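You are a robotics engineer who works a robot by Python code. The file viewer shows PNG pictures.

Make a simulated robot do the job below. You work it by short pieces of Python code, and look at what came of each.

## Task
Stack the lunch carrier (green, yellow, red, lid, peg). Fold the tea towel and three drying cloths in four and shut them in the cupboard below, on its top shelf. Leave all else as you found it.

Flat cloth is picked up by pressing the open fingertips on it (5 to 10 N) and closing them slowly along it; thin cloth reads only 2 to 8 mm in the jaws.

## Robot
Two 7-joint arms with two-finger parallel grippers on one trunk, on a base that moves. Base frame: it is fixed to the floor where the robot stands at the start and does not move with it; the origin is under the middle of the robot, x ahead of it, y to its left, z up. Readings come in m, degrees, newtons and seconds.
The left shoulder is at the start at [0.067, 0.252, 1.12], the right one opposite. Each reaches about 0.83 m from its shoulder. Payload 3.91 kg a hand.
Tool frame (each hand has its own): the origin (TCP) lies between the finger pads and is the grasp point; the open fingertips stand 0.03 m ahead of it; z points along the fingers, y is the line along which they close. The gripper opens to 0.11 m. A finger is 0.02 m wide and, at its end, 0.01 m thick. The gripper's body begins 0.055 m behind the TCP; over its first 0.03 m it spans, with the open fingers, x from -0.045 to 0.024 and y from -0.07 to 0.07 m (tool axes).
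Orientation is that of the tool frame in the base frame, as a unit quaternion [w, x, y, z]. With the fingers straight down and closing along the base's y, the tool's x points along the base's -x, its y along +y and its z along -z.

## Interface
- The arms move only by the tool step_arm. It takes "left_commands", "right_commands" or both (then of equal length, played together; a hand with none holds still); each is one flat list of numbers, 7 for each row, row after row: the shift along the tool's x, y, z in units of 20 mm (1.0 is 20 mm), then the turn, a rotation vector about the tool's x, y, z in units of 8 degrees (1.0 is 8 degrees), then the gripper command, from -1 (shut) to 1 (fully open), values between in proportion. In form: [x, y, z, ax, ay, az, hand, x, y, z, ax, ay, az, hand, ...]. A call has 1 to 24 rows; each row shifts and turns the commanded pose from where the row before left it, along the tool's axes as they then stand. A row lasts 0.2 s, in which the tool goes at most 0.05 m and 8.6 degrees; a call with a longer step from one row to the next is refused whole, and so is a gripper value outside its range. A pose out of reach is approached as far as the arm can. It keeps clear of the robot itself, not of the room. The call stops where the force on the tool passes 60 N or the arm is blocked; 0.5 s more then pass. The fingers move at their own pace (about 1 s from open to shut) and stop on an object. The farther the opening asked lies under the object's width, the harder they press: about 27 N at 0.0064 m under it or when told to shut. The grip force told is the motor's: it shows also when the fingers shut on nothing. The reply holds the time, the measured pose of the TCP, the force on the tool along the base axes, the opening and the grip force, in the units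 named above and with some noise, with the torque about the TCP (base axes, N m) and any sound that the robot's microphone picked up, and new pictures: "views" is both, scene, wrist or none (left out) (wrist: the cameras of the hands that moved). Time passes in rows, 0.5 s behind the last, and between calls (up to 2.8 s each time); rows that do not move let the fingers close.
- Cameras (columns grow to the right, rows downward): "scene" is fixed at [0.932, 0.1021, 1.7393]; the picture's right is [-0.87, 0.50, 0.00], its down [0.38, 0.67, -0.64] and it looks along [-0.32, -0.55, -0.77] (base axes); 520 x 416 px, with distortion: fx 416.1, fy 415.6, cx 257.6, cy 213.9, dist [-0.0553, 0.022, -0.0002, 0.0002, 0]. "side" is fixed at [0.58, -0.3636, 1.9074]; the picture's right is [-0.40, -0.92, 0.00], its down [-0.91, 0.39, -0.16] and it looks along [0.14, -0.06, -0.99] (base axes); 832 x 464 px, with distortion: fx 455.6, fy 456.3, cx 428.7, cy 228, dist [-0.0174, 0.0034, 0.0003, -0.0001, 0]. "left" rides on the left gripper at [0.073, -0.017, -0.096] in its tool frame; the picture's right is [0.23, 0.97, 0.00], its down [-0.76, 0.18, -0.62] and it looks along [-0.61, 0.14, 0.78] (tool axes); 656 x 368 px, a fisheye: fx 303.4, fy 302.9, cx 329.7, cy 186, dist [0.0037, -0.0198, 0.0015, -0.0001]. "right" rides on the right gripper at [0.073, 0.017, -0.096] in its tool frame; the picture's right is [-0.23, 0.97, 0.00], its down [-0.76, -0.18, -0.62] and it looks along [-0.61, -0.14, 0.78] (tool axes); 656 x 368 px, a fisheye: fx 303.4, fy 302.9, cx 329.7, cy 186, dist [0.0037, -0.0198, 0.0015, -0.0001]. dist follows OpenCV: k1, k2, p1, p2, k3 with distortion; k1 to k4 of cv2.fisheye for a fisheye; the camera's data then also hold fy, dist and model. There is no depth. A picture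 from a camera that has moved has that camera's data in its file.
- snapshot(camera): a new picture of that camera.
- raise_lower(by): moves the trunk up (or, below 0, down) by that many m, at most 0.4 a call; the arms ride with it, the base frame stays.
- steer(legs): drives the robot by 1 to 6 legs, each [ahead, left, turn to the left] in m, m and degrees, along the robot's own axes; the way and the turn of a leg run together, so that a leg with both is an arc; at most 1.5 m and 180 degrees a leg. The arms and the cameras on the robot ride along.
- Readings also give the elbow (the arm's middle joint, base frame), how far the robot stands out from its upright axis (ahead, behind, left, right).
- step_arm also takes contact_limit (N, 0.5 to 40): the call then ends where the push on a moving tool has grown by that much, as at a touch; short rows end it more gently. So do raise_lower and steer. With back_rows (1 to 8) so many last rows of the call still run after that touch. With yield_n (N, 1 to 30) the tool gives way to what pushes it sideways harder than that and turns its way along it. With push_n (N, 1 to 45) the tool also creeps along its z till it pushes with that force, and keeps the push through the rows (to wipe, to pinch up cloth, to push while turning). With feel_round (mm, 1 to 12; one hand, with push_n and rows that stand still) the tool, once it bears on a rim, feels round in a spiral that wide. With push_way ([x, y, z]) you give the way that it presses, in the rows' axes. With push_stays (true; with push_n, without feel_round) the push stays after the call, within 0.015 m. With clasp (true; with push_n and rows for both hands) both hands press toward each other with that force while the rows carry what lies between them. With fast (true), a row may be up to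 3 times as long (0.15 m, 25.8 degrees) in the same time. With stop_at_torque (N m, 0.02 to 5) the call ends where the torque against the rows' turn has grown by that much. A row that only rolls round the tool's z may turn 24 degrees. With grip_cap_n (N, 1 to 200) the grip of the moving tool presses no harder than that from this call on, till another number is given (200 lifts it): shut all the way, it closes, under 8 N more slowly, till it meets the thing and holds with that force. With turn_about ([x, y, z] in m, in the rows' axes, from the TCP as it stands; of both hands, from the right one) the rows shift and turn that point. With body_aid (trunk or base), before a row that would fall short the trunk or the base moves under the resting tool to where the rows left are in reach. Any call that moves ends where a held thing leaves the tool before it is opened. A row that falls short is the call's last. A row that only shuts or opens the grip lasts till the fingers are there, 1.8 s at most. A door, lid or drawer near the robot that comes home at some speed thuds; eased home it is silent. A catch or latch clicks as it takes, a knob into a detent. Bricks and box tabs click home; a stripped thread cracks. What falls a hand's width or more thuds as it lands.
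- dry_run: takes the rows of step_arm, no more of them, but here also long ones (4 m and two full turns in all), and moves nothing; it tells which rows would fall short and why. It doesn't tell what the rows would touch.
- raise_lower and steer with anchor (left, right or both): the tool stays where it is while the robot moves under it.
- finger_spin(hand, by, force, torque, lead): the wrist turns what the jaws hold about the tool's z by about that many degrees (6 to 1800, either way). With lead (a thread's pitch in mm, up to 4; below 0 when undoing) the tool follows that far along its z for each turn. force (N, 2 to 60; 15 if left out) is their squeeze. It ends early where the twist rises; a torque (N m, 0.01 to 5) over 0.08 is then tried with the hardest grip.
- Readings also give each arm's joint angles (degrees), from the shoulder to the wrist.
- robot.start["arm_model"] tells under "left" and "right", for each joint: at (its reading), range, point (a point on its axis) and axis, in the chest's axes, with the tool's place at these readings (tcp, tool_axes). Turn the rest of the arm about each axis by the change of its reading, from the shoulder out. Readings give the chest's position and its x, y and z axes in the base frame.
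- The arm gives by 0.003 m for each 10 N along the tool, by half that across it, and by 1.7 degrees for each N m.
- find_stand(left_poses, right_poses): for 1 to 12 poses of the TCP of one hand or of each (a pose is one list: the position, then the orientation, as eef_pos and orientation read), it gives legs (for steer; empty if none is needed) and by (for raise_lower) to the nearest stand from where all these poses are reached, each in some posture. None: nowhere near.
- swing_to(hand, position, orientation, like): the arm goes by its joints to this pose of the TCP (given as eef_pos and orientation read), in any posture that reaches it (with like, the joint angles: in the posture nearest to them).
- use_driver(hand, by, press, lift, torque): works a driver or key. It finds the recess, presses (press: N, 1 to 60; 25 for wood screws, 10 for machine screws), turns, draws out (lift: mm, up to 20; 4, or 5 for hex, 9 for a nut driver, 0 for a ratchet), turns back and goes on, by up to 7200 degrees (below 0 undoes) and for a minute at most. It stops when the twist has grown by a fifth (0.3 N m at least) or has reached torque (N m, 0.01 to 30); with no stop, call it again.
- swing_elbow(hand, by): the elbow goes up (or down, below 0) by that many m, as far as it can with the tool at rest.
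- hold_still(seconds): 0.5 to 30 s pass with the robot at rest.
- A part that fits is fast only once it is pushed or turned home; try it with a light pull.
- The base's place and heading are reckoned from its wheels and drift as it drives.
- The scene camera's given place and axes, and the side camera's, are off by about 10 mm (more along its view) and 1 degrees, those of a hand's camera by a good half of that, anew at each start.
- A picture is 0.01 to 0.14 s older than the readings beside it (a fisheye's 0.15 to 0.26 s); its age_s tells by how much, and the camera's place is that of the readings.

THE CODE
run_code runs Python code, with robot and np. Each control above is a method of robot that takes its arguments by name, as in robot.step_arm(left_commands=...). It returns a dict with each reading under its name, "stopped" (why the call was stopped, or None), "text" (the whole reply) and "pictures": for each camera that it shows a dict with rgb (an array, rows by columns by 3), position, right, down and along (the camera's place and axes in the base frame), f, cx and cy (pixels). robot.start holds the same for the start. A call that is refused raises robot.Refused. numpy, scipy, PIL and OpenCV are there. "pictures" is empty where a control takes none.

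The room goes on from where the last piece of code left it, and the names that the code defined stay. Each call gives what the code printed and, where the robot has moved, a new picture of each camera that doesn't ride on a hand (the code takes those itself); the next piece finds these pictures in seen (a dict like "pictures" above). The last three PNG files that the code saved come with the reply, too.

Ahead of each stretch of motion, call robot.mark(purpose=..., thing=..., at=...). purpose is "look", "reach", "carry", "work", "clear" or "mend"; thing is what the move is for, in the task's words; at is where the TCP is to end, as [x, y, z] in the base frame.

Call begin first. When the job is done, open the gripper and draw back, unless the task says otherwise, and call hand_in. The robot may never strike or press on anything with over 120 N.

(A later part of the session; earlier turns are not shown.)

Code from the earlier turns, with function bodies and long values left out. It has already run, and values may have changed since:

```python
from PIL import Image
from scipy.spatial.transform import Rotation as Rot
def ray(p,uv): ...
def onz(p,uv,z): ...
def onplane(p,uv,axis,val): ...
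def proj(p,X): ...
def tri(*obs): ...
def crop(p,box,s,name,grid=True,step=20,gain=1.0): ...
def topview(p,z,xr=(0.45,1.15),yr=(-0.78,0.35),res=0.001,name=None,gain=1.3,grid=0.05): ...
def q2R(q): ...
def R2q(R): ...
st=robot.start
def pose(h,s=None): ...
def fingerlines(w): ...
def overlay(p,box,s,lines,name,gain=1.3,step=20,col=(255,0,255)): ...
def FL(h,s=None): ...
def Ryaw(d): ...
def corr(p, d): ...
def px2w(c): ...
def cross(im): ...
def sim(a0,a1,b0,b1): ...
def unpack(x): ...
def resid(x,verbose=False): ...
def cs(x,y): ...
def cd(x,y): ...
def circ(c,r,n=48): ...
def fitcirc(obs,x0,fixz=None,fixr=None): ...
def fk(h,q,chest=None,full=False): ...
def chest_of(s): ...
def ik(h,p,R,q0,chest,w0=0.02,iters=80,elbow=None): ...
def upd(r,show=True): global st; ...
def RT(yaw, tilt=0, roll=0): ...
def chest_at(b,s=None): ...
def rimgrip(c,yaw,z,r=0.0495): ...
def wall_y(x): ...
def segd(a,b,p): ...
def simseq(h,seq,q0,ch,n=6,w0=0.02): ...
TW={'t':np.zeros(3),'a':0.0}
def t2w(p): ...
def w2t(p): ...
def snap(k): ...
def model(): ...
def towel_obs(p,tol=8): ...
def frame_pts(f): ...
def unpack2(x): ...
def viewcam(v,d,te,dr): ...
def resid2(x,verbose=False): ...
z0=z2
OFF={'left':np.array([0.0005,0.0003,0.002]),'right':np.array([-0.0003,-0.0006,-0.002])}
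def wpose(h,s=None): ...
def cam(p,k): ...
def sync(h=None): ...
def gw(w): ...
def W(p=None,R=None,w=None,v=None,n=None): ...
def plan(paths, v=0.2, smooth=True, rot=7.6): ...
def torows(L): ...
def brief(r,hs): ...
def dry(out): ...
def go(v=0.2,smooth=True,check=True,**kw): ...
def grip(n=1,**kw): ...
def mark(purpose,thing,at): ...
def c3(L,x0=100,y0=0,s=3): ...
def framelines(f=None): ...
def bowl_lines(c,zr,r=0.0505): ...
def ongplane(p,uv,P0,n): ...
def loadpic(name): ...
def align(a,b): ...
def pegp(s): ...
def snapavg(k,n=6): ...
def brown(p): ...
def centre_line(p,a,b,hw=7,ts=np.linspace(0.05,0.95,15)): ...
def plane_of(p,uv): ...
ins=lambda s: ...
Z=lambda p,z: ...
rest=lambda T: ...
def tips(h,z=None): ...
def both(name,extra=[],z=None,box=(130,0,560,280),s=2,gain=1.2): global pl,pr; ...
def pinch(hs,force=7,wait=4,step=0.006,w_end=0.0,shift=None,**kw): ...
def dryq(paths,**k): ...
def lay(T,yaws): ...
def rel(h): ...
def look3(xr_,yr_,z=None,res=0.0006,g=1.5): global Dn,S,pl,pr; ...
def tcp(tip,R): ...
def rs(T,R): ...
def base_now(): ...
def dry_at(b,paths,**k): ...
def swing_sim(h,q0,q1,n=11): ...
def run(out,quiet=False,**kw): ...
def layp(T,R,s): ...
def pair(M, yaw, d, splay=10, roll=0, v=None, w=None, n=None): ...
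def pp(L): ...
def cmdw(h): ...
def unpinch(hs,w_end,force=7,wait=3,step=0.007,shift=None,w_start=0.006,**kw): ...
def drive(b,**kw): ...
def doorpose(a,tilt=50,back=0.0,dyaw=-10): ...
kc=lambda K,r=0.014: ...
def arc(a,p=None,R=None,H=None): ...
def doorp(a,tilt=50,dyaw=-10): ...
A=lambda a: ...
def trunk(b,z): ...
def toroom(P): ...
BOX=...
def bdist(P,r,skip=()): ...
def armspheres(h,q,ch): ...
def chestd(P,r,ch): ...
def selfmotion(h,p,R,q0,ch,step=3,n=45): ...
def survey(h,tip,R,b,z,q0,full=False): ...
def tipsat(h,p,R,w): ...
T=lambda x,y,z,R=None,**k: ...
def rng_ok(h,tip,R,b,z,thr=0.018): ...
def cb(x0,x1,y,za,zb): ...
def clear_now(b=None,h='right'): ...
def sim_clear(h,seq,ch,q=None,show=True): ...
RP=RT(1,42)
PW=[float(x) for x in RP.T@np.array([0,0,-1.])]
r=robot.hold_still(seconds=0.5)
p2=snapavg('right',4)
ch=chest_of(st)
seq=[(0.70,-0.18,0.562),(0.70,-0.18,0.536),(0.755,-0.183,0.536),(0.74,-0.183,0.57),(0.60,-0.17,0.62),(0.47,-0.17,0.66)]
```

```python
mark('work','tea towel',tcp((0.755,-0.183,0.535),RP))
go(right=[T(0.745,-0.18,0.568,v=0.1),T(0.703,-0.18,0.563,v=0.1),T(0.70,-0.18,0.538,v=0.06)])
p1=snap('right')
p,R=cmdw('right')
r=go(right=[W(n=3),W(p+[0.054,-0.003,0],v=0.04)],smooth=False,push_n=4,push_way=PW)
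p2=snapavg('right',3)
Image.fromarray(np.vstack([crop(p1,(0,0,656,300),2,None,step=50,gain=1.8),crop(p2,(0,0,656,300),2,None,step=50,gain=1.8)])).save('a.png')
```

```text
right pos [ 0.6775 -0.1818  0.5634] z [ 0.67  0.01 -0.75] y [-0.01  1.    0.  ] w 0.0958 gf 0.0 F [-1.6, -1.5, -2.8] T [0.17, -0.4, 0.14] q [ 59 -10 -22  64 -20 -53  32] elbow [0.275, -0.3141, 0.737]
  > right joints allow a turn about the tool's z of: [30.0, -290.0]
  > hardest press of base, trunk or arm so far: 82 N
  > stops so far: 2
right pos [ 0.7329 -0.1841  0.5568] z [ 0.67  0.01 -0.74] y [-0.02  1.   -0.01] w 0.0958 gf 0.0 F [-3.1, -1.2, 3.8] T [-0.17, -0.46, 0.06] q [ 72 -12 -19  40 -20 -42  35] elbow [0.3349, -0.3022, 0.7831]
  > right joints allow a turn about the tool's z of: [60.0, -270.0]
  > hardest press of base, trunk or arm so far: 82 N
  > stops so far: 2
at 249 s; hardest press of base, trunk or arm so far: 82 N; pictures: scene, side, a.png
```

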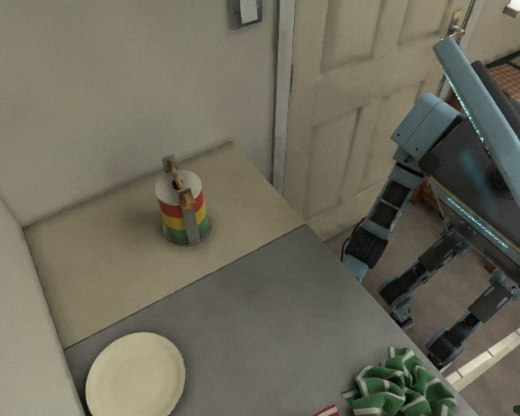

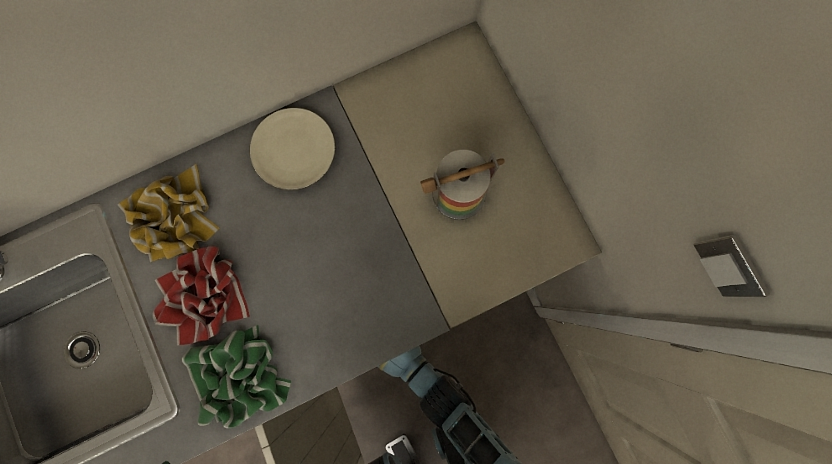

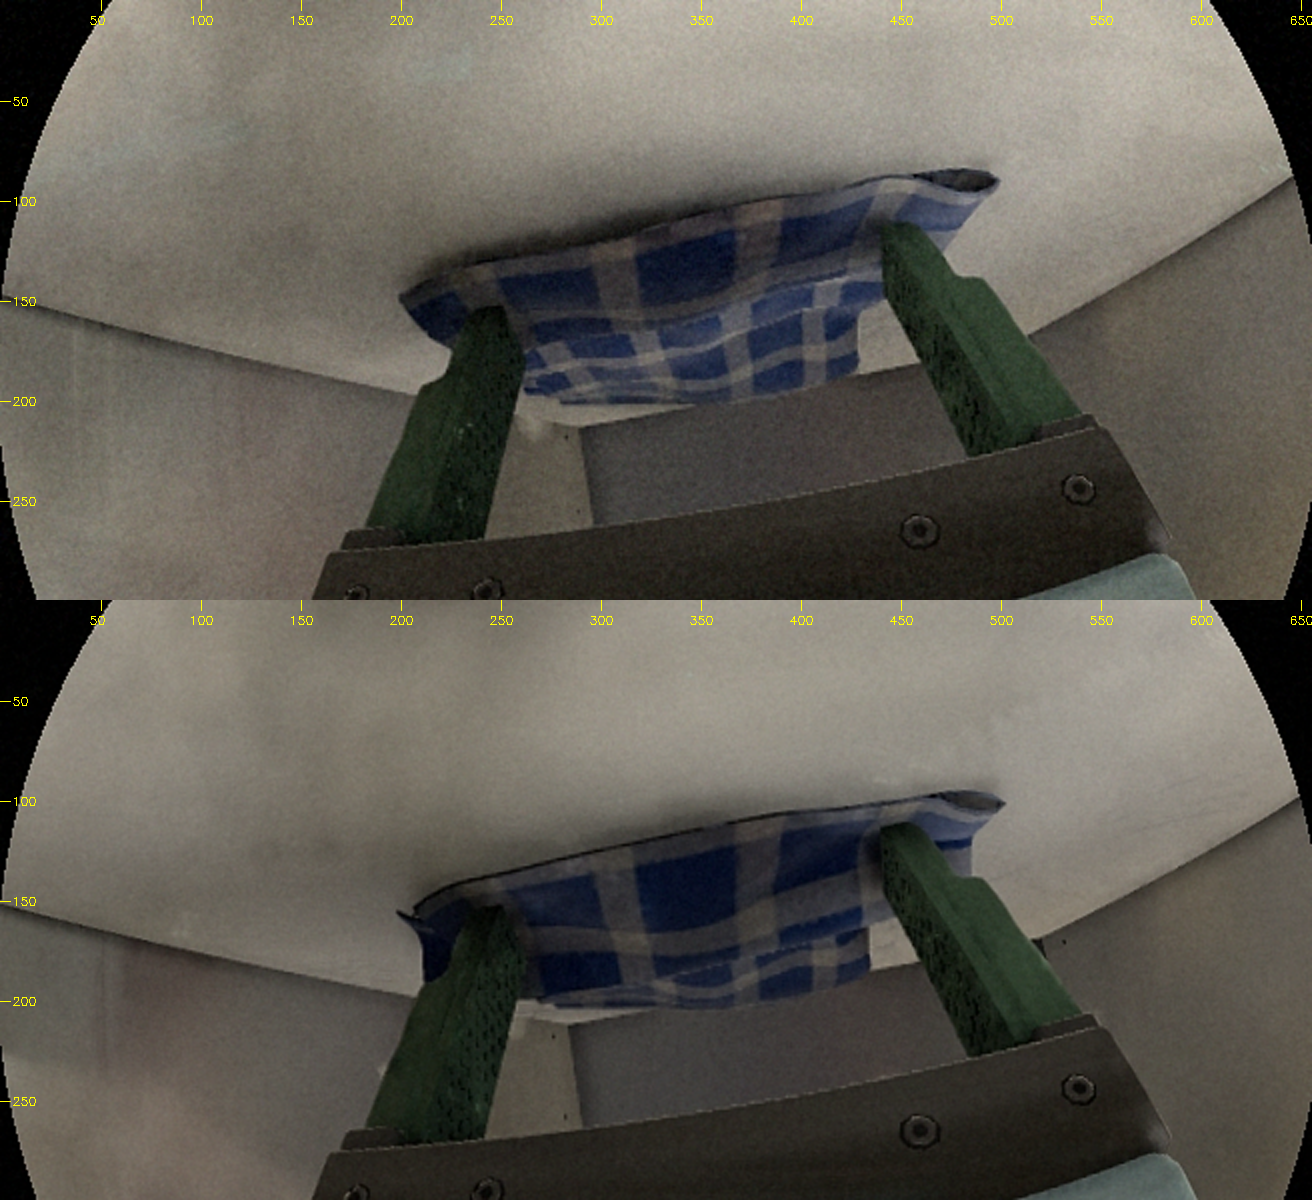

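```python
a=crop(p1,(190,80,510,230),4,None,step=20,gain=2.2); b=crop(p2,(190,80,510,230),4,None,step=20,gain=2.2)
Image.fromarray(np.vstack([a,b])).save('a.png')
print(p1['position'],p2['position'])
for uv in [(350,182),(420,166),(300,195)]:
    print(uv,[onplane(p2,uv,0,x).round(3) for x in (0.78,0.80)])
print('far',[onplane(p1,(350,201),0,x).round(3) for x in (0.86,)],[onplane(p2,(350,203),0,x).round(3) for x in (0.89,0.91)])
print('left far',onplane(p1,(429,185),2,0.535),onplane(p2,(434,186),2,0.535))
```

```text
[ 0.5542 -0.1741  0.5858] [ 0.6094 -0.1763  0.5779]
(350, 182) [array([ 0.78 , -0.187,  0.548]), array([ 0.8  , -0.188,  0.544])]
(420, 166) [array([ 0.78 , -0.146,  0.546]), array([ 0.8  , -0.142,  0.542])]
(300, 195) [array([ 0.78 , -0.217,  0.55 ]), array([ 0.8  , -0.222,  0.547])]
far [array([ 0.86 , -0.196,  0.549])] [array([ 0.89 , -0.197,  0.548]), array([ 0.91 , -0.199,  0.546])]
left far [ 0.9628 -0.0935  0.535 ] [ 0.9937 -0.0949  0.535 ]
at 249 s; hardest press of base, trunk or arm so far: 82 N; pictures: a.png
```

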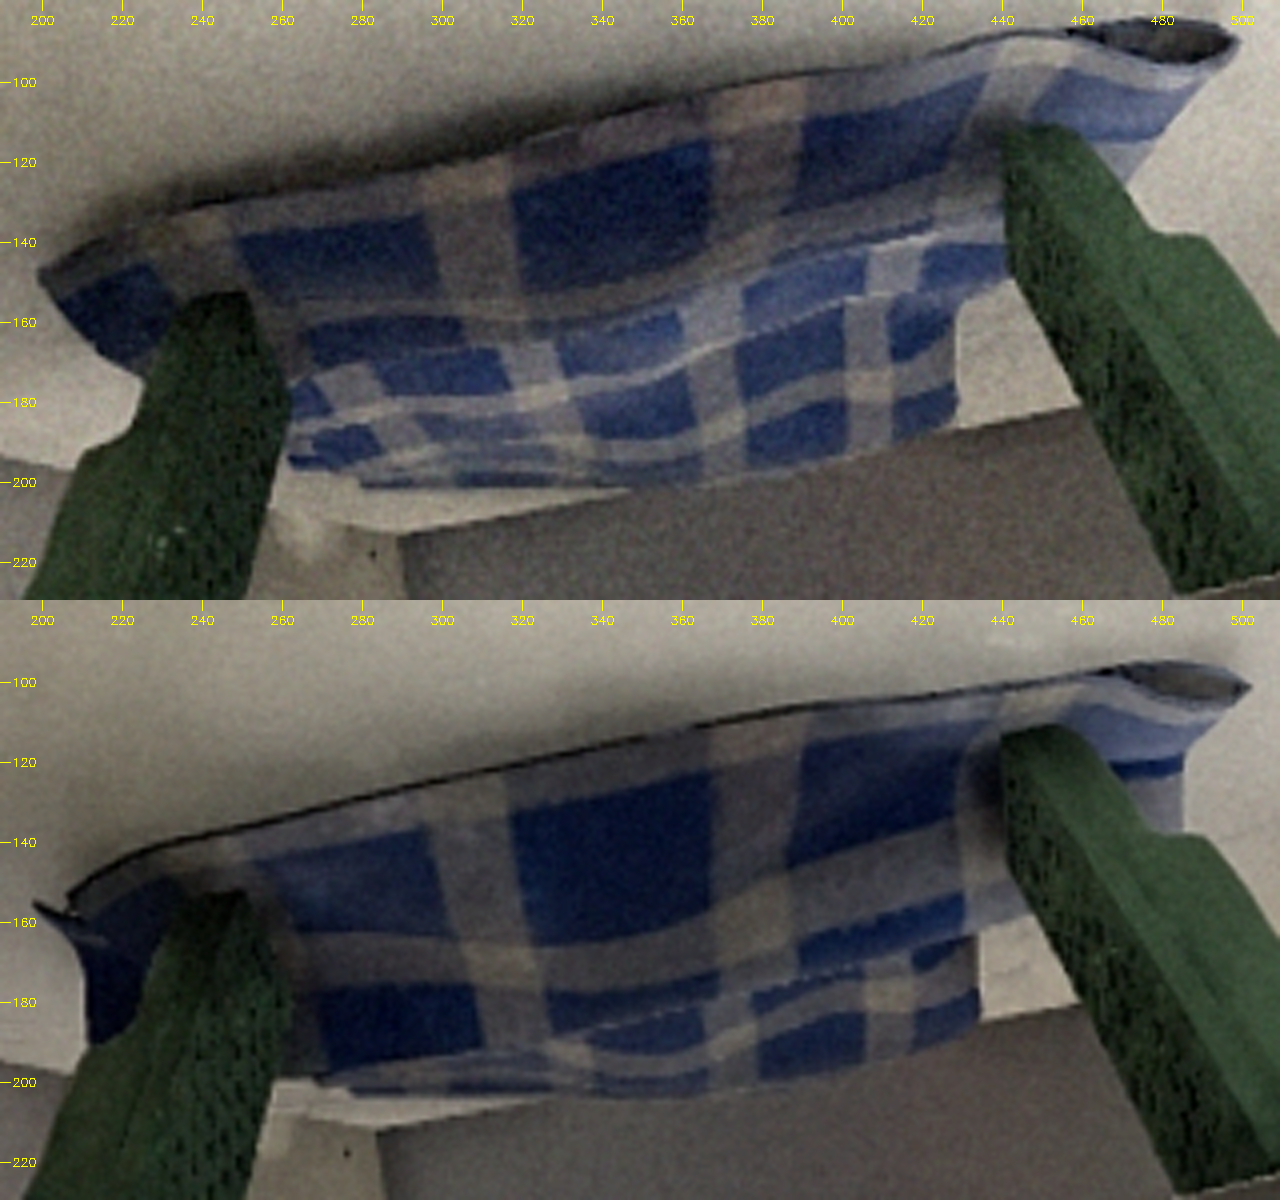

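```python
p,R=cmdw('right')
r=go(right=[W(p+[-0.018,0,0],v=0.04)],smooth=False,push_n=4,push_way=PW)
p1=snapavg('right',2); sync('right')
mark('clear','tea towel',tcp((0.60,-0.19,0.64),RP))
P=dict(right=[T(0.735,-0.184,0.565,v=0.08),T(0.62,-0.185,0.64,RT(1,35),v=0.15)])
sim_clear('right',[(w['p'],w['R']) for w in P['right']],chest_of(st))
go(**P)
p2=snapavg('right',4)
Image.fromarray(np.vstack([crop(p1,(190,80,510,230),4,None,step=20,gain=2.2),crop(p2,(190,30,510,200),4,None,step=20,gain=2.2)])).save('a.png')
topview(p2,0.532,(0.55,1.05),(-0.35,0.08),0.0007,'b.png',gain=2.0);
```

```text
right pos [ 0.716  -0.1845  0.5565] z [ 0.67  0.01 -0.74] y [-0.02  1.   -0.01] w 0.0958 gf 0.0 F [0.1, -1.5, 3.9] T [-0.18, -0.54, 0.18] q [ 68 -11 -20  48 -20 -46  33] elbow [0.3149, -0.3069, 0.765]
  > right joints allow a turn about the tool's z of: [50.0, -280.0]
  > hardest press of base, trunk or arm so far: 82 N
  > stops so far: 2
    [ 0.715 -0.184  0.587] min 0.044 rwall7 end 0.044 rwall7 chest 0.020 [ 66 -10 -20  57 -18 -52  30] err 0.000
    [ 0.603 -0.185  0.665] min -0.008 counter9 end -0.008 counter9 chest 0.004 [ 51 -10 -22  96 -17 -83  22] err 0.000
right pos [ 0.6018 -0.1866  0.662 ] z [ 0.56  0.02 -0.83] y [-0.02  1.    0.01] w 0.0958 gf 0.0 F [-1.2, -1.2, -2.6] T [0.15, -0.32, 0.08] q [ 51 -11 -22  96 -16 -83  22] elbow [0.2322, -0.3101, 0.7181]
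  > right joints allow a turn about the tool's z of: [10.0, -300.0]
  > hardest press of base, trunk or arm so far: 82 N
  > stops so far: 2
at 252 s; hardest press of base, trunk or arm so far: 82 N; pictures: scene, side, a.png, b.png
```

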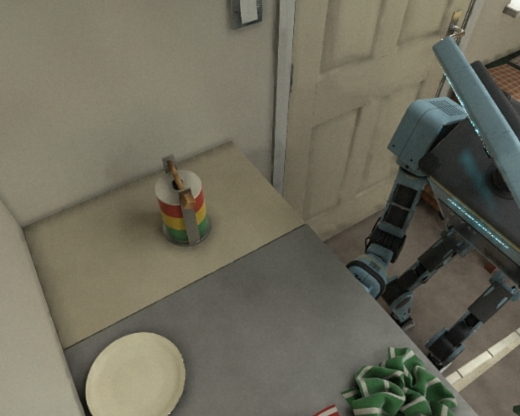

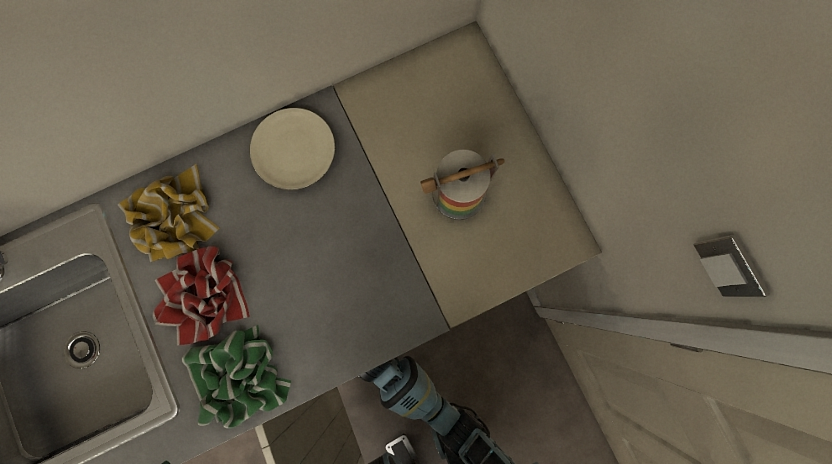

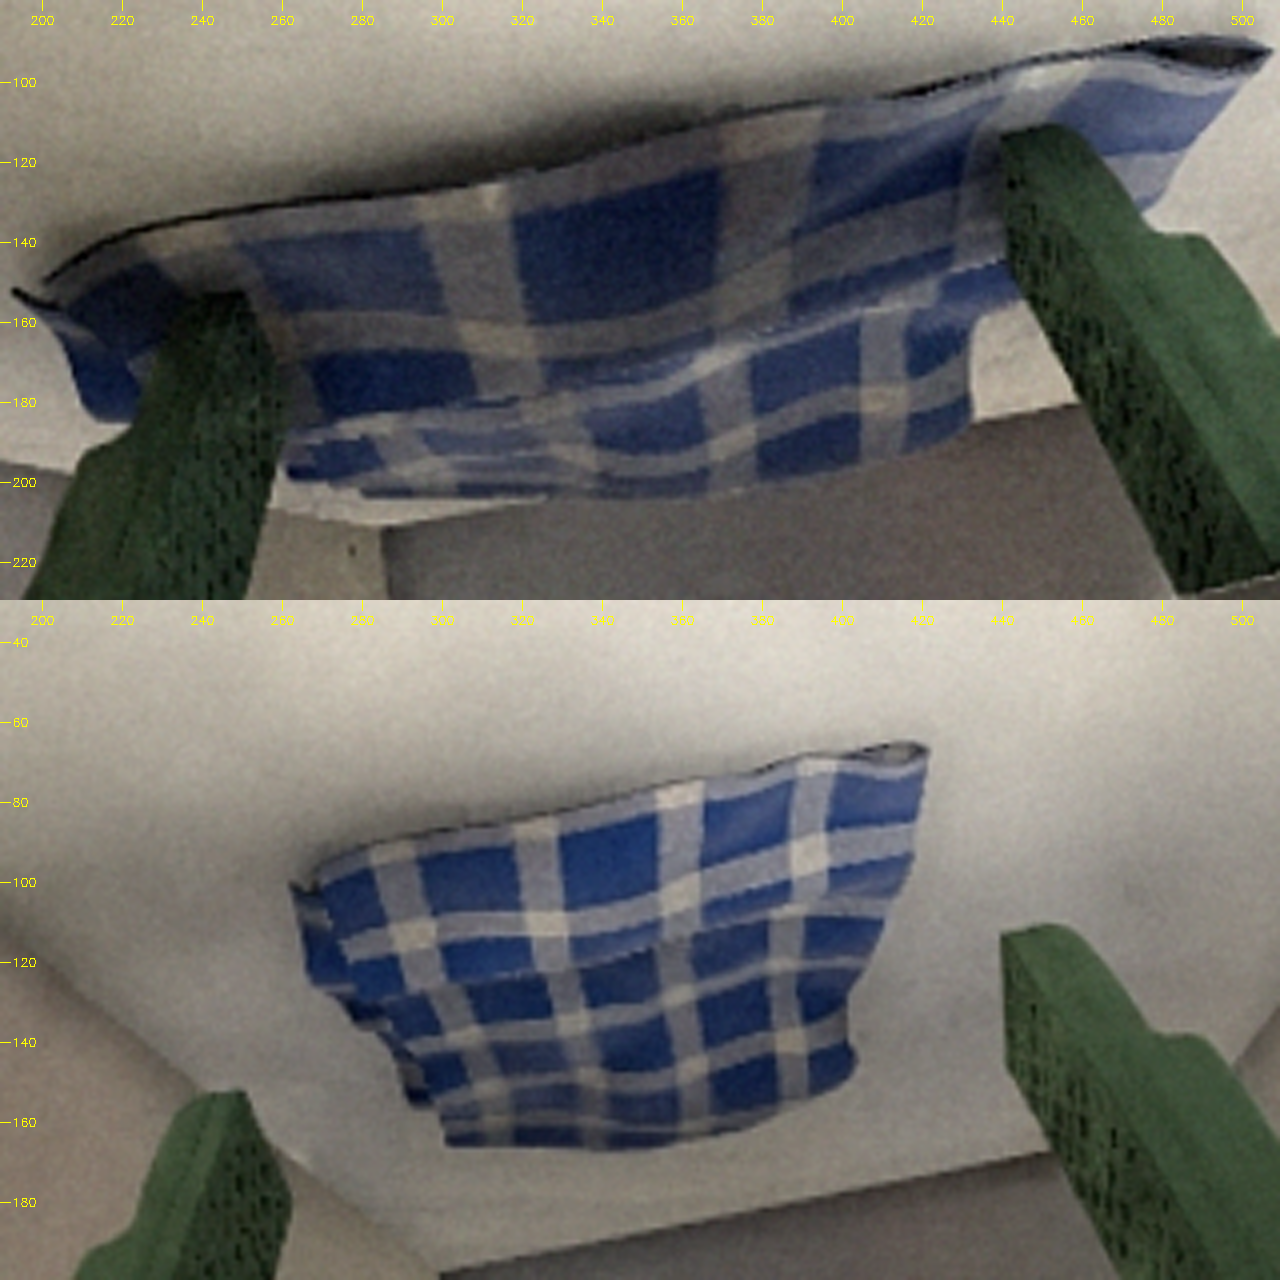

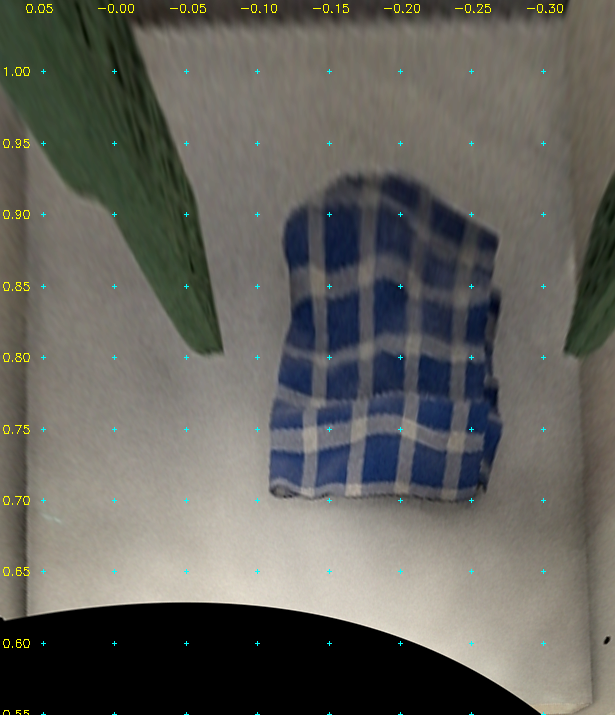

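```python
c_=toroom(np.array([0.757,-0.521,0])); BOX['carrier']=((c_[0]-0.065,c_[1]-0.065,0.9),(c_[0]+0.065,c_[1]+0.065,1.103)); BOX['peg']=((c_[0]-0.01,c_[1]-0.1,1.06),(c_[0]+0.03,c_[1]+0.1,1.1))
def guard(paths,thr=0.012,ch=None,show=False,q0s=None):
    ch=ch or chest_of(st); worst=(9,'')
    for h in paths:
        q=np.array(st[h+'_joint angles'] if not q0s else q0s[h],float); p0,R0=fk(h,q,ch)
        for i,w in enumerate(paths[h]):
            p=p0 if w['p'] is None else np.array(w['p'],float); R=R0 if w['R'] is None else w['R']
            rv=Rot.from_matrix(R@R0.T).as_rotvec(); n=max(2,int(np.linalg.norm(p-p0)/0.03),int(np.linalg.norm(rv)/0.2)); best=(9,'')
            for t in np.linspace(0,1,n+1)[1:]:
                q,ep,er,pts=ik(h,p0+(p-p0)*t,Rot.from_rotvec(rv*t).as_matrix()@R0,q,ch,w0=0.0,iters=25)
                P_,r_=armspheres(h,q,ch); best=min(best,bdist(P_,r_))
            p0,R0=p,R; worst=min(worst,(best[0],h+str(i)+best[1]))
            if show: print('  ',h,i,p.round(3),'min %.3f %s'%best,np.round(q).astype(int),'elbow',P_[4].round(2),'err %.3f'%ep)
    if thr is not None and worst[0]<thr: raise RuntimeError('clearance %.3f %s'%worst)
    return worst
def gos(thr=0.012,**kw):
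    w=guard({h:kw[h] for h in('left','right') if h in kw},thr); print('clearance %.3f %s'%w)
    r=go(**kw)
    if 'leant' in r['text'] or r['stopped']: raise RuntimeError('contact/stop: '+str(r['stopped']))
    return r
P=dict(right=[T(0.56,-0.19,0.625,RT(5,38)),T(0.44,-0.22,0.65,RT(15,36),w=0.05)])
print(guard(P,None,show=True),dryq(P))
mark('clear','tea towel',P['right'][-1]['p'])
gos(thr=-0.005,v=0.18,**P)
print(clear_now())
```

```text
right 0 [ 0.542 -0.192  0.649] min 0.007 counter10 [ 39  -6 -26 108 -18 -80  20] elbow [ 0.17 -0.34  0.7 ] err 0.000
   right 1 [ 0.423 -0.225  0.674] min 0.051 counter10 [ 23   3 -29 134 -12 -87  13] elbow [ 0.08 -0.39  0.69] err 0.000
(np.float64(0.00694921238611329), 'right0counter10') every row is in reach
clearance 0.007 right0counter10
right pos [ 0.422  -0.2254  0.6732] z [ 0.56  0.16 -0.81] y [-0.25  0.97  0.02] w 0.0501 gf 0.1 F [-1.6, -0.9, -2.2] T [0.15, -0.34, 0.03] q [ 24   3 -30 134 -11 -88  13] elbow [0.0789, -0.392, 0.689]
  > right joints allow a turn about the tool's z of: [20.0, -310.0]
  > hardest press of base, trunk or arm so far: 82 N
  > stops so far: 2
((np.float64(0.10982728008879131), 'rwall14'), array([ 0.078, -0.393,  0.689]))
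at 254 s; hardest press of base, trunk or arm so far: 82 N; pictures: scene, side
```

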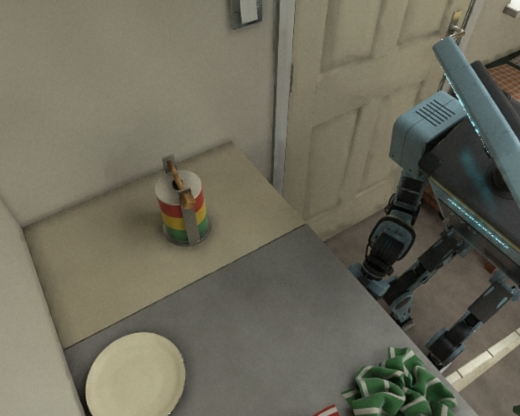

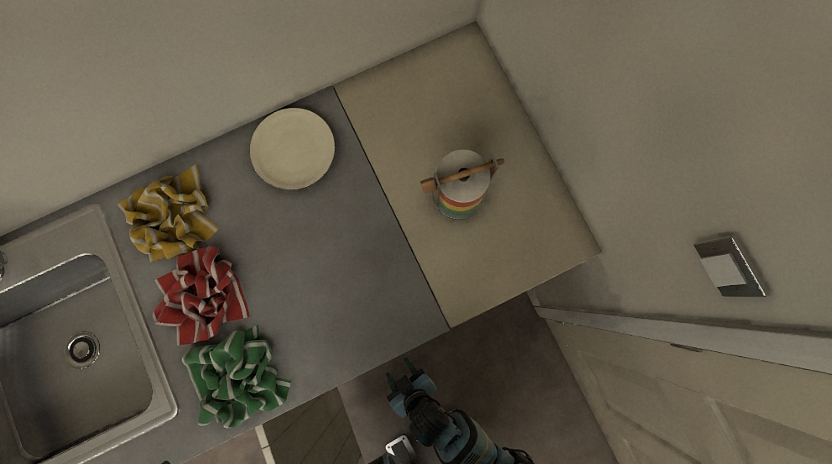

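```python
G1=snapavg('left',6)
mark('reach','green drying cloth',(0.54,-0.01,0.95))
r=robot.raise_lower(by=0.18); upd(r,False); sync(); brief(r,['left','right']); print(st['chest position'])
G2=snapavg('left',6); Dn=snapavg('side',8); S=snapavg('scene',6)
crop(G1,(240,40,580,280),4,'a.png',gain=1.0)
Tv=[topview(p_,z0+0.005,(0.47,0.72),(-0.07,0.22),0.0004,None,gain=g) for p_,g in ((Dn,1.5),(S,1.5),(G1,1.0),(G2,1.0))]
Image.fromarray(np.vstack([np.hstack(Tv[:2]),np.hstack(Tv[2:])])).save('b.png')
```

```text
left pos [0.4609 0.1685 1.26  ] z [ 0.12 -0.22 -0.97] y [ 0.87  0.5  -0.01] w 0.0608 gf 0.0 F [0.2, -0.5, 0.0] T [0.06, 0.02, 0.02] q [120  55 -63  99 -71 110 170] elbow [0.2501, 0.3791, 1.262]
right pos [ 0.4218 -0.2256  0.8511] z [ 0.56  0.16 -0.81] y [-0.26  0.97  0.01] w 0.0501 gf 0.1 F [-1.8, -0.9, -1.9] T [0.15, -0.34, 0.03] q [ 13  -1 -25 127  -9 -86   9] elbow [0.067, -0.373, 0.872]
  > hardest press of base, trunk or arm so far: 82 N
  > stops so far: 2
[0.0452, -0.1383, 1.212]
at 257 s; hardest press of base, trunk or arm so far: 82 N; pictures: scene, side, a.png, b.png
```

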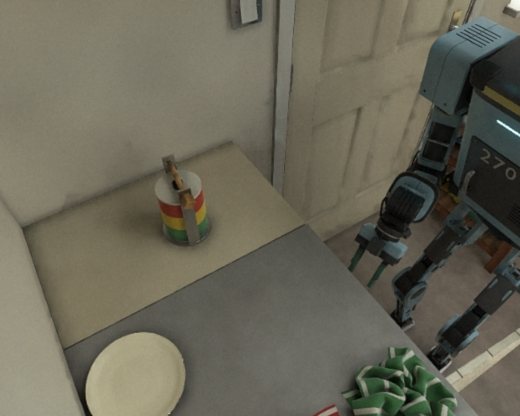

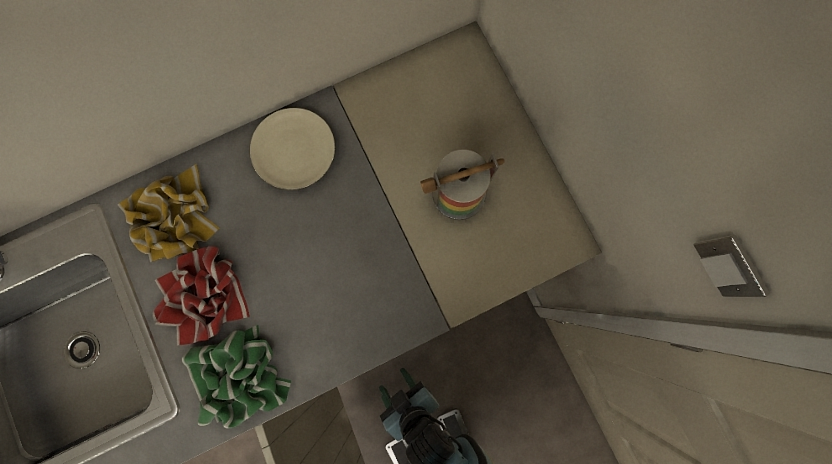

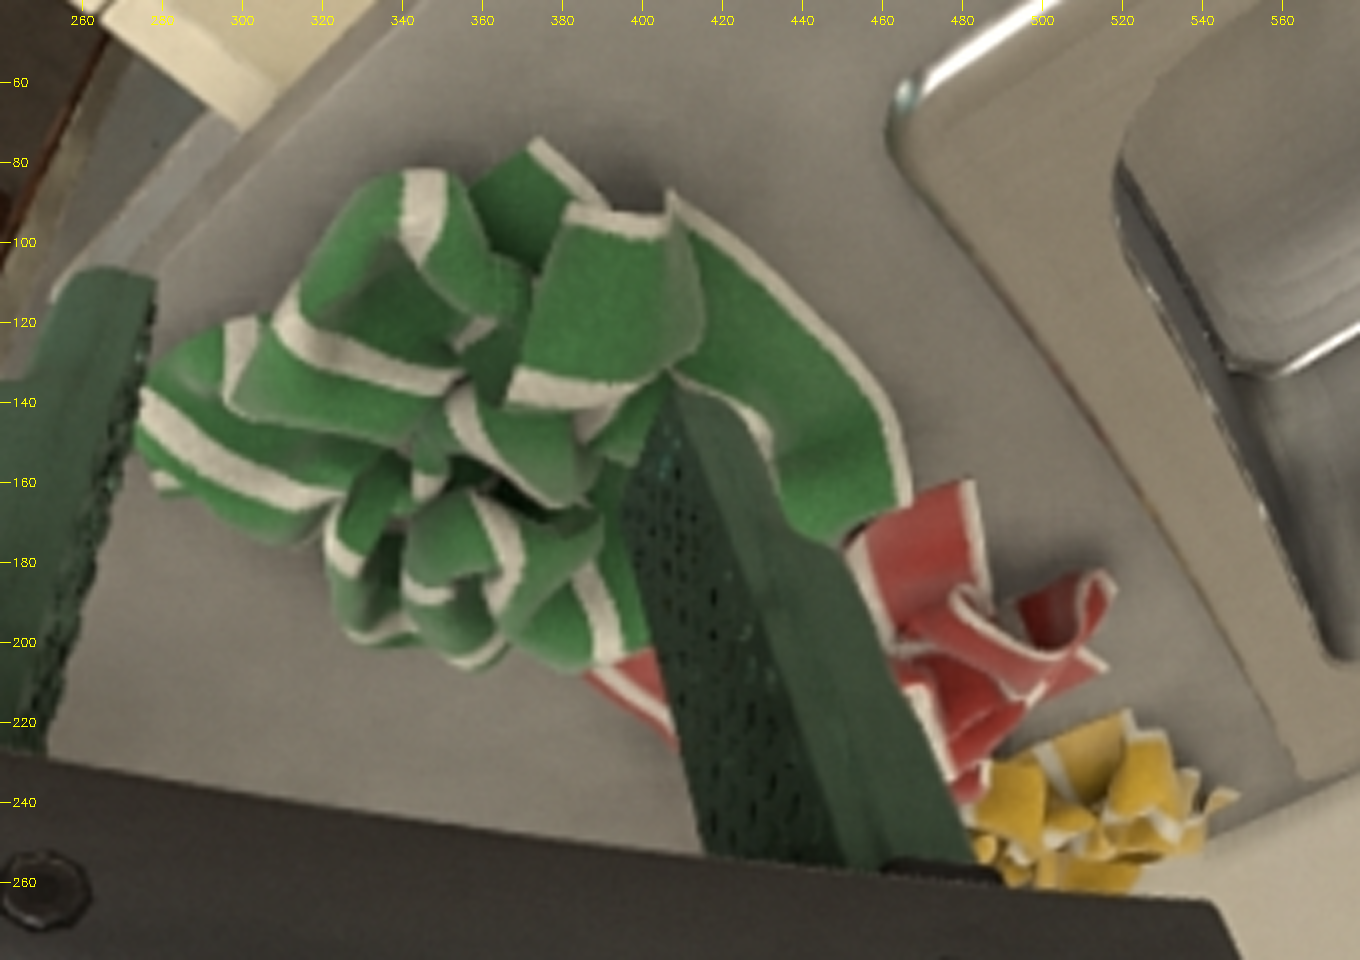

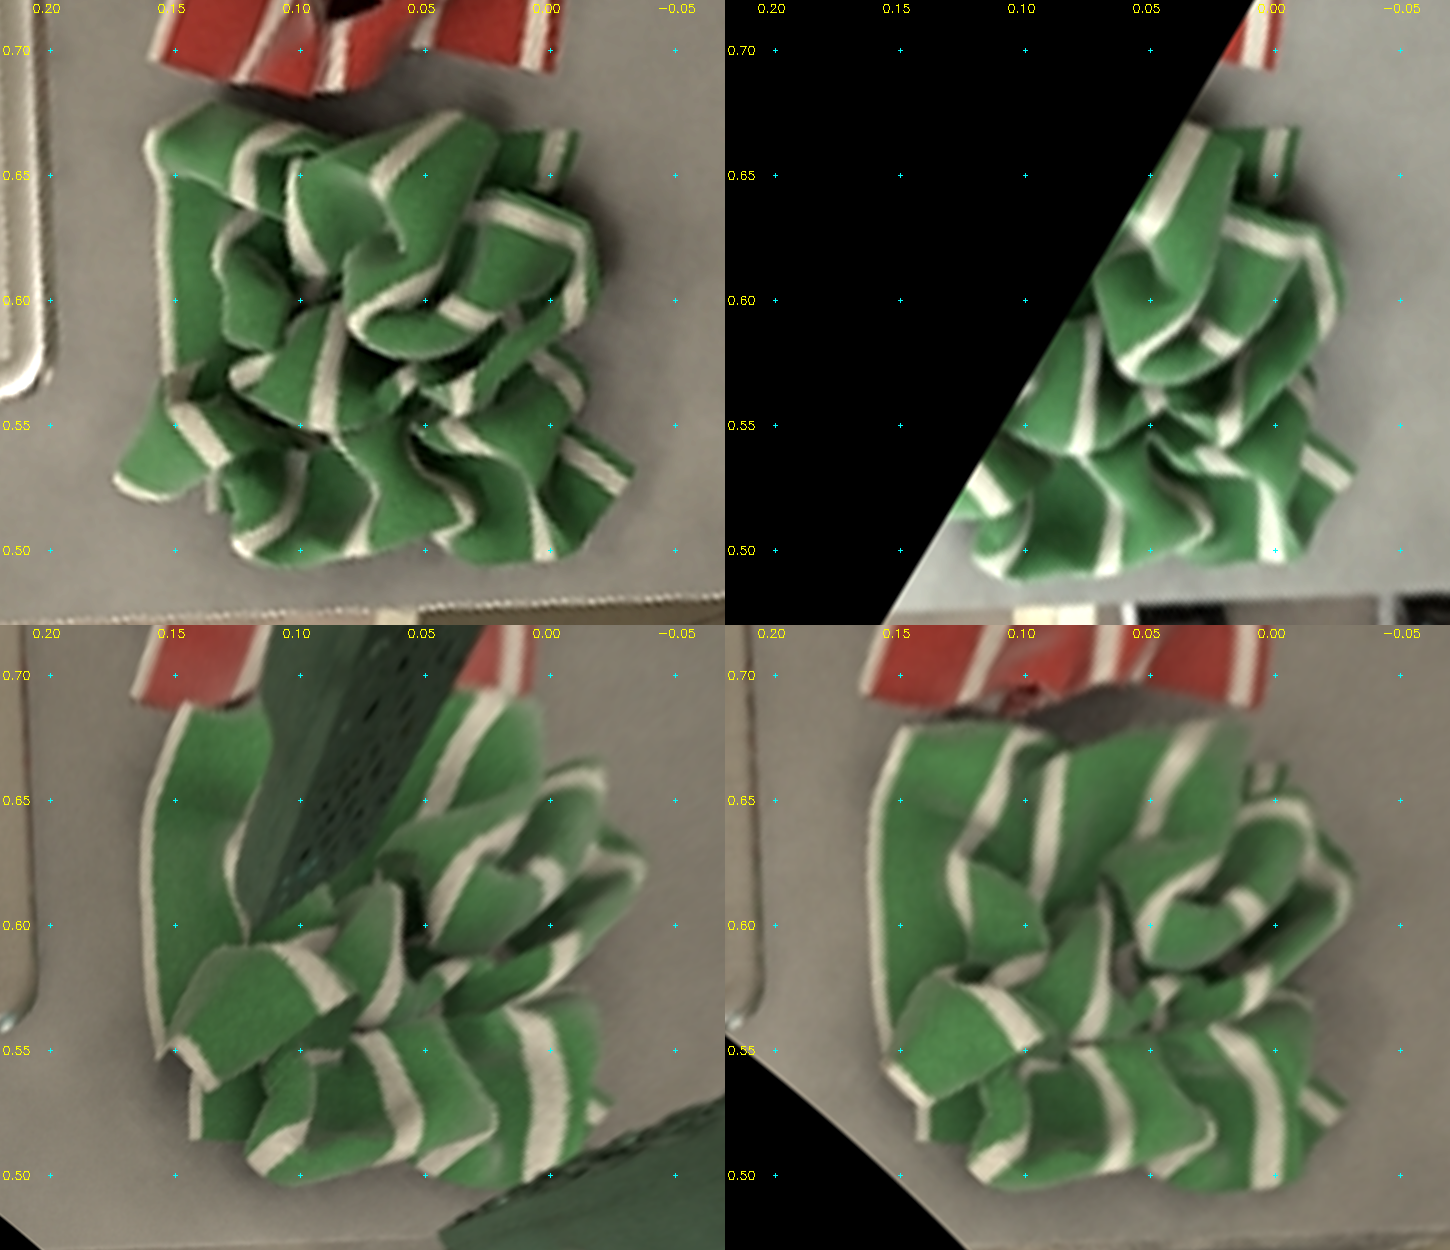

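```python
for n,obs in [('FL',((Dn,proj(Dn,(0.667,0.161,z0+.005))),(G2,proj(G2,(0.679,0.148,z0+.005))),(G1,proj(G1,(0.689,0.144,z0+.005))))),('FR',((Dn,proj(Dn,(0.668,-0.011,z0+.005))),(S,proj(S,(0.669,-0.009,z0+.005))))),('loop',((Dn,proj(Dn,(0.626,-0.012,z0+.005))),(S,proj(S,(0.624,-0.016,z0+.005))),(G2,proj(G2,(0.645,-0.012,z0+.005)))))]:
    print(n,tri(*obs))
bW=(0.18,-0.155,3.0)
def rel(p,R,b):
    b0=base_now(); Q=Ryaw(b0[2]-b[2]); return Q@(np.array(p,float)-[b[0],b[1],0])+[b0[0],b0[1],0],Q@R
pLt,RLt=rel((0.625,0.165,1.07),RT(-88,8),bW); pRt,RRt=rel((0.635,-0.08,1.06),RT(92,18),bW)
ch=chest_of(st)
q1,ep,er,_=ik('left',w2t(pLt),RLt,[110,35,-80,110,95,-90,0],ch,w0=0.0); print(q1.round(),ep,er)
swing_sim('left',st['left_joint angles'],q1,9)
P=dict(right=[W((0.41,-0.21,0.99),RT(45,28),0.02),W(pRt,RRt,0.0)])
print(guard(P,None,show=True),dryq(P))
```

```text
FL (array([0.6659, 0.1515, 0.9324]), [0.0007, 0.0007, 0.0002])
FR (array([ 0.6682, -0.0096,  0.9099]), [0.0002, 0.0002])
loop (array([ 0.6308, -0.0115,  0.9246]), [0.0067, 0.0036, 0.0098])
[104.  58. -75. 107.  96. -95. -43.] 3.6660375147467844e-07 6.346751108850188e-05
0.0 tcp [0.46  0.17  1.257] z [ 0.11 -0.22 -0.97] wrist [0.438 0.213 1.441] elbow [0.25  0.379 1.262]
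0.1 tcp [0.455 0.076 1.285] z [ 0.04 -0.7  -0.71] wrist [0.447 0.21  1.42 ] elbow [0.25  0.38  1.254]
0.2 tcp [0.459 0.024 1.351] z [ 0.02 -0.97 -0.24] wrist [0.455 0.208 1.397] elbow [0.25  0.382 1.245]
0.4 tcp [0.499 0.024 1.415] z [ 0.2  -0.96  0.21] wrist [0.461 0.206 1.375] elbow [0.249 0.383 1.237]
0.5 tcp [0.57  0.063 1.426] z [ 0.54 -0.74  0.39] wrist [0.466 0.204 1.352] elbow [0.248 0.385 1.229]
0.6 tcp [0.633 0.111 1.364] z [ 0.86 -0.48  0.19] wrist [0.47  0.202 1.328] elbow [0.247 0.386 1.221]
0.8 tcp [0.645 0.145 1.248] z [ 0.91 -0.29 -0.3 ] wrist [0.473 0.2   1.305] elbow [0.246 0.388 1.213]
0.9 tcp [0.585 0.16  1.132] z [ 0.59 -0.2  -0.78] wrist [0.474 0.198 1.282] elbow [0.244 0.389 1.205]
1.0 tcp [0.474 0.17  1.07 ] z [ 0.   -0.14 -0.99] wrist [0.474 0.197 1.258] elbow [0.242 0.391 1.198]
   right 0 [ 0.41 -0.21  0.99] min 0.062 counter14 [  49   20  -37  135   39 -112   20] elbow [ 0.26 -0.48  0.94] err 0.000
   right 1 [ 0.48  -0.077  1.06 ] min 0.113 counter4 [  79    1  -45   94   60 -113  -17] elbow [ 0.37 -0.36  1.06] err 0.000
(np.float64(0.06218226729793302), 'right0counter14') every row is in reach
at 257 s; hardest press of base, trunk or arm so far: 82 N; pictures: scene, side
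```

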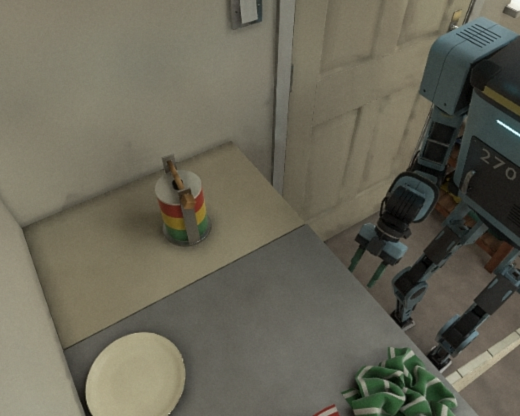

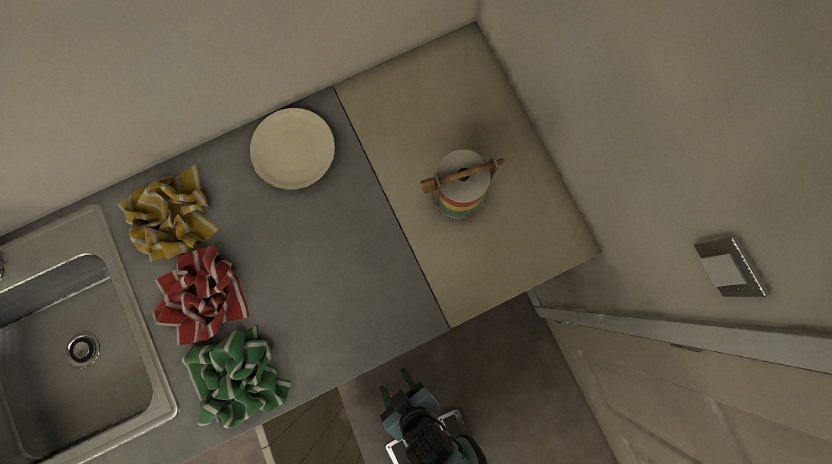

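```python
def swing_chk(h,p,R,like,n=13,show=True):
    ch=chest_of(st); q0_=np.array(st[h+'_joint angles']); q1,ep,er,_=ik(h,w2t(np.array(p)-OFF[h]),Ryaw(-TW['a'])@R,like,ch,w0=0.0); worst=(9,'')
    for t in np.linspace(0,1,n):
        q=q0_+(q1-q0_)*t; P_,r_=armspheres(h,q,ch); pp_,RR_=fk(h,q,ch)
        P_=np.vstack([P_,pp_+0.02*RR_[:,2]]); r_=np.append(r_,0.035); d=bdist(P_,r_); worst=min(worst,d)
        if show: print('  %.2f'%t,pp_.round(3),RR_[:,2].round(2),'elbow',P_[4].round(2),'%.3f %s'%d)
    print(h,'q1',q1.round(),'err %.4f'%ep,'worst %.3f %s'%worst); return q1,worst[0]
def swing(h,p,R,q1):
    r=robot.swing_to(hand=h,position=[float(x) for x in w2t(np.array(p)-OFF[h])],orientation=R2q(Ryaw(-TW['a'])@R),like=[float(x) for x in q1]); upd(r,False); sync(h); brief(r,[h])
    if 'leant' in r['text'] or r['stopped']: raise RuntimeError('contact/stop')
    return r
qR,w=swing_chk('right',pRt,RRt,[112,12,-90,95,80,-85,-10])
qL,w=swing_chk('left',pLt,RLt,[110,50,-80,110,95,-90,-40],show=False)
```

```text
0.00 [ 0.423 -0.223  0.853] [ 0.56  0.16 -0.81] elbow [ 0.07 -0.37  0.87] 0.028 counter15
  0.08 [ 0.442 -0.172  0.881] [ 0.55  0.31 -0.77] elbow [ 0.11 -0.38  0.87] -0.003 counter15
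  0.17 [ 0.451 -0.128  0.907] [ 0.52  0.44 -0.74] elbow [ 0.15 -0.38  0.88] -0.014 counter15
  0.25 [ 0.453 -0.091  0.931] [ 0.45  0.53 -0.72] elbow [ 0.2  -0.38  0.89] -0.015 counter15
  0.33 [ 0.451 -0.062  0.95 ] [ 0.38  0.59 -0.71] elbow [ 0.24 -0.39  0.91] -0.000 counter15
  0.42 [ 0.447 -0.042  0.965] [ 0.3   0.62 -0.73] elbow [ 0.27 -0.39  0.94] 0.015 counter15
  0.50 [ 0.444 -0.029  0.977] [ 0.23  0.61 -0.76] elbow [ 0.31 -0.4   0.97] 0.027 counter15
  0.58 [ 0.442 -0.024  0.987] [ 0.16  0.58 -0.79] elbow [ 0.34 -0.4   1.  ] 0.036 counter15
  0.67 [ 0.444 -0.026  0.996] [ 0.11  0.54 -0.84] elbow [ 0.36 -0.41  1.03] 0.043 counter15
  0.75 [ 0.449 -0.033  1.007] [ 0.07  0.48 -0.87] elbow [ 0.38 -0.41  1.07] 0.051 counter15
  0.83 [ 0.457 -0.044  1.021] [ 0.03  0.42 -0.91] elbow [ 0.39 -0.42  1.11] 0.062 counter15
  0.92 [ 0.468 -0.058  1.039] [ 0.01  0.36 -0.93] elbow [ 0.4  -0.42  1.16] 0.078 counter15
  1.00 [ 0.48  -0.074  1.062] [-0.01  0.31 -0.95] elbow [ 0.41 -0.43  1.2 ] 0.100 counter15
right q1 [107.  14. -81.  94.  92. -81. -10.] err 0.0000 worst -0.015 counter15
left q1 [108.  59. -81. 107.  98. -93. -43.] err 0.0000 worst 0.105 counter15
at 257 s; hardest press of base, trunk or arm so far: 82 N; pictures: none, as the robot has not moved
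```

```python
P=dict(right=[W((0.405,-0.22,0.98),RT(45,26),0.03),W(pRt,RRt,0.0)])
mark('reach','green drying cloth',(0.655,0.0,0.94))
gos(v=0.25,**P)
if st['right_elbow'][2]<1.13:
    r=robot.swing_elbow(hand='right',by=float(1.2-st['right_elbow'][2])); upd(r,False); sync('right'); brief(r,['right'])
mark('reach','green drying cloth',(0.633,0.143,0.94))
swing('left',pLt,RLt,qL)
for h in('left','right'): print(h,[clear_now(tuple(base_now()+(np.array(bW)-base_now())*t),h)[0] for t in (0,0.5,1)])
```

```text
clearance 0.062 right0counter14
right pos [ 0.481  -0.0776  1.0612] z [-0.    0.31 -0.95] y [-1.   -0.01  0.  ] w 0.0 gf 21.5 F [-0.6, 0.6, -0.1] T [-0.09, -0.07, -0.03] q [  88    7  -58   93   73 -102  -12] elbow [0.3931, -0.393, 1.105]
  > right joints allow a turn about the tool's z of: [190.0, -160.0]
  > hardest press of base, trunk or arm so far: 82 N
  > stops so far: 2
right pos [ 0.4812 -0.0771  1.061 ] z [-0.    0.31 -0.95] y [-1.   -0.01  0.  ] w 0.0 gf 20.8 F [-0.4, 0.4, 0.1] T [-0.06, -0.05, -0.01] q [106  14 -80  93  91 -82 -10] elbow [0.406, -0.427, 1.1953]
  > hardest press of base, trunk or arm so far: 82 N
  > stops so far: 2
left pos [0.4743 0.1677 1.0696] z [ 0.   -0.14 -0.99] y [1.   0.02 0.  ] w 0.0608 gf 0.0 F [-0.2, -0.3, -0.4] T [0.02, -0.02, 0.01] q [105  59 -77 107  97 -94 -42] elbow [0.2401, 0.392, 1.2011]
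  > hardest press of base, trunk or arm so far: 82 N
  > stops so far: 2
left [(np.float64(0.20179005102729555), 'counter13'), (np.float64(0.20168122184189077), 'counter14'), (np.float64(0.201681221841891), 'counter14')]
right [(np.float64(0.19697093644086464), 'counter14'), (np.float64(0.15894774141081122), 'carrier4'), (np.float64(0.08990254706074155), 'carrier4')]
at 267 s; hardest press of base, trunk or arm so far: 82 N; pictures: scene, side
```

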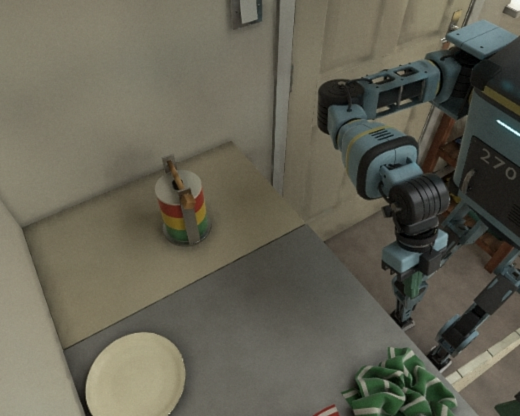

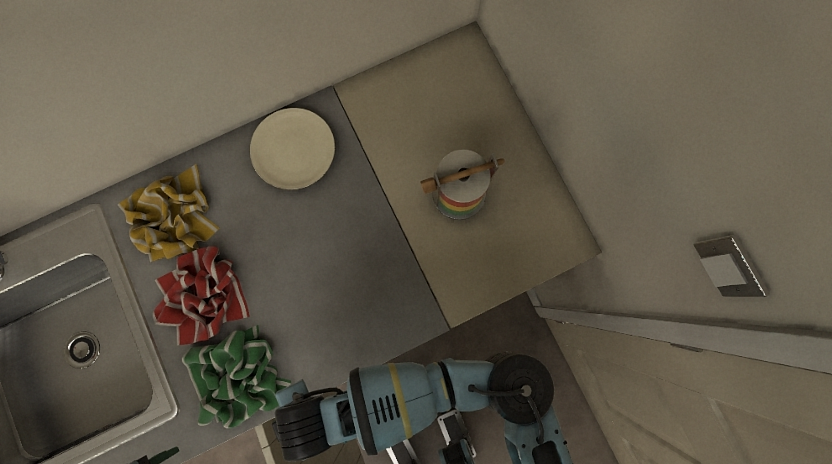

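```python
r=drive(bW)
assert not r['stopped'] and 'leant' not in r['text']
pl=snapavg('left',4); pr=snapavg('right',4)
Image.fromarray(np.vstack([crop(pl,(130,0,560,240),3,None,step=20,gain=1.1),crop(pr,(130,0,560,240),3,None,step=20,gain=1.3)])).save('a.png')
Tv=[topview(p_,z0+0.003,(0.47,0.76),(-0.07,0.24),0.0004,None,gain=g) for p_,g in ((pl,1.1),(pr,1.3))]
Image.fromarray(np.hstack(Tv)).save('b.png')
print(wpose('left')[0],wpose('right')[0])
```

```text
stopped None base [ 0.1822 -0.1521  3.4303]
  > hardest press of base, trunk or arm so far: 82 N
  > stops so far: 2
[0.6292 0.1657 1.0701] [ 0.6406 -0.079   1.0618]
at 269 s; hardest press of base, trunk or arm so far: 82 N; pictures: scene, side, a.png, b.png
```

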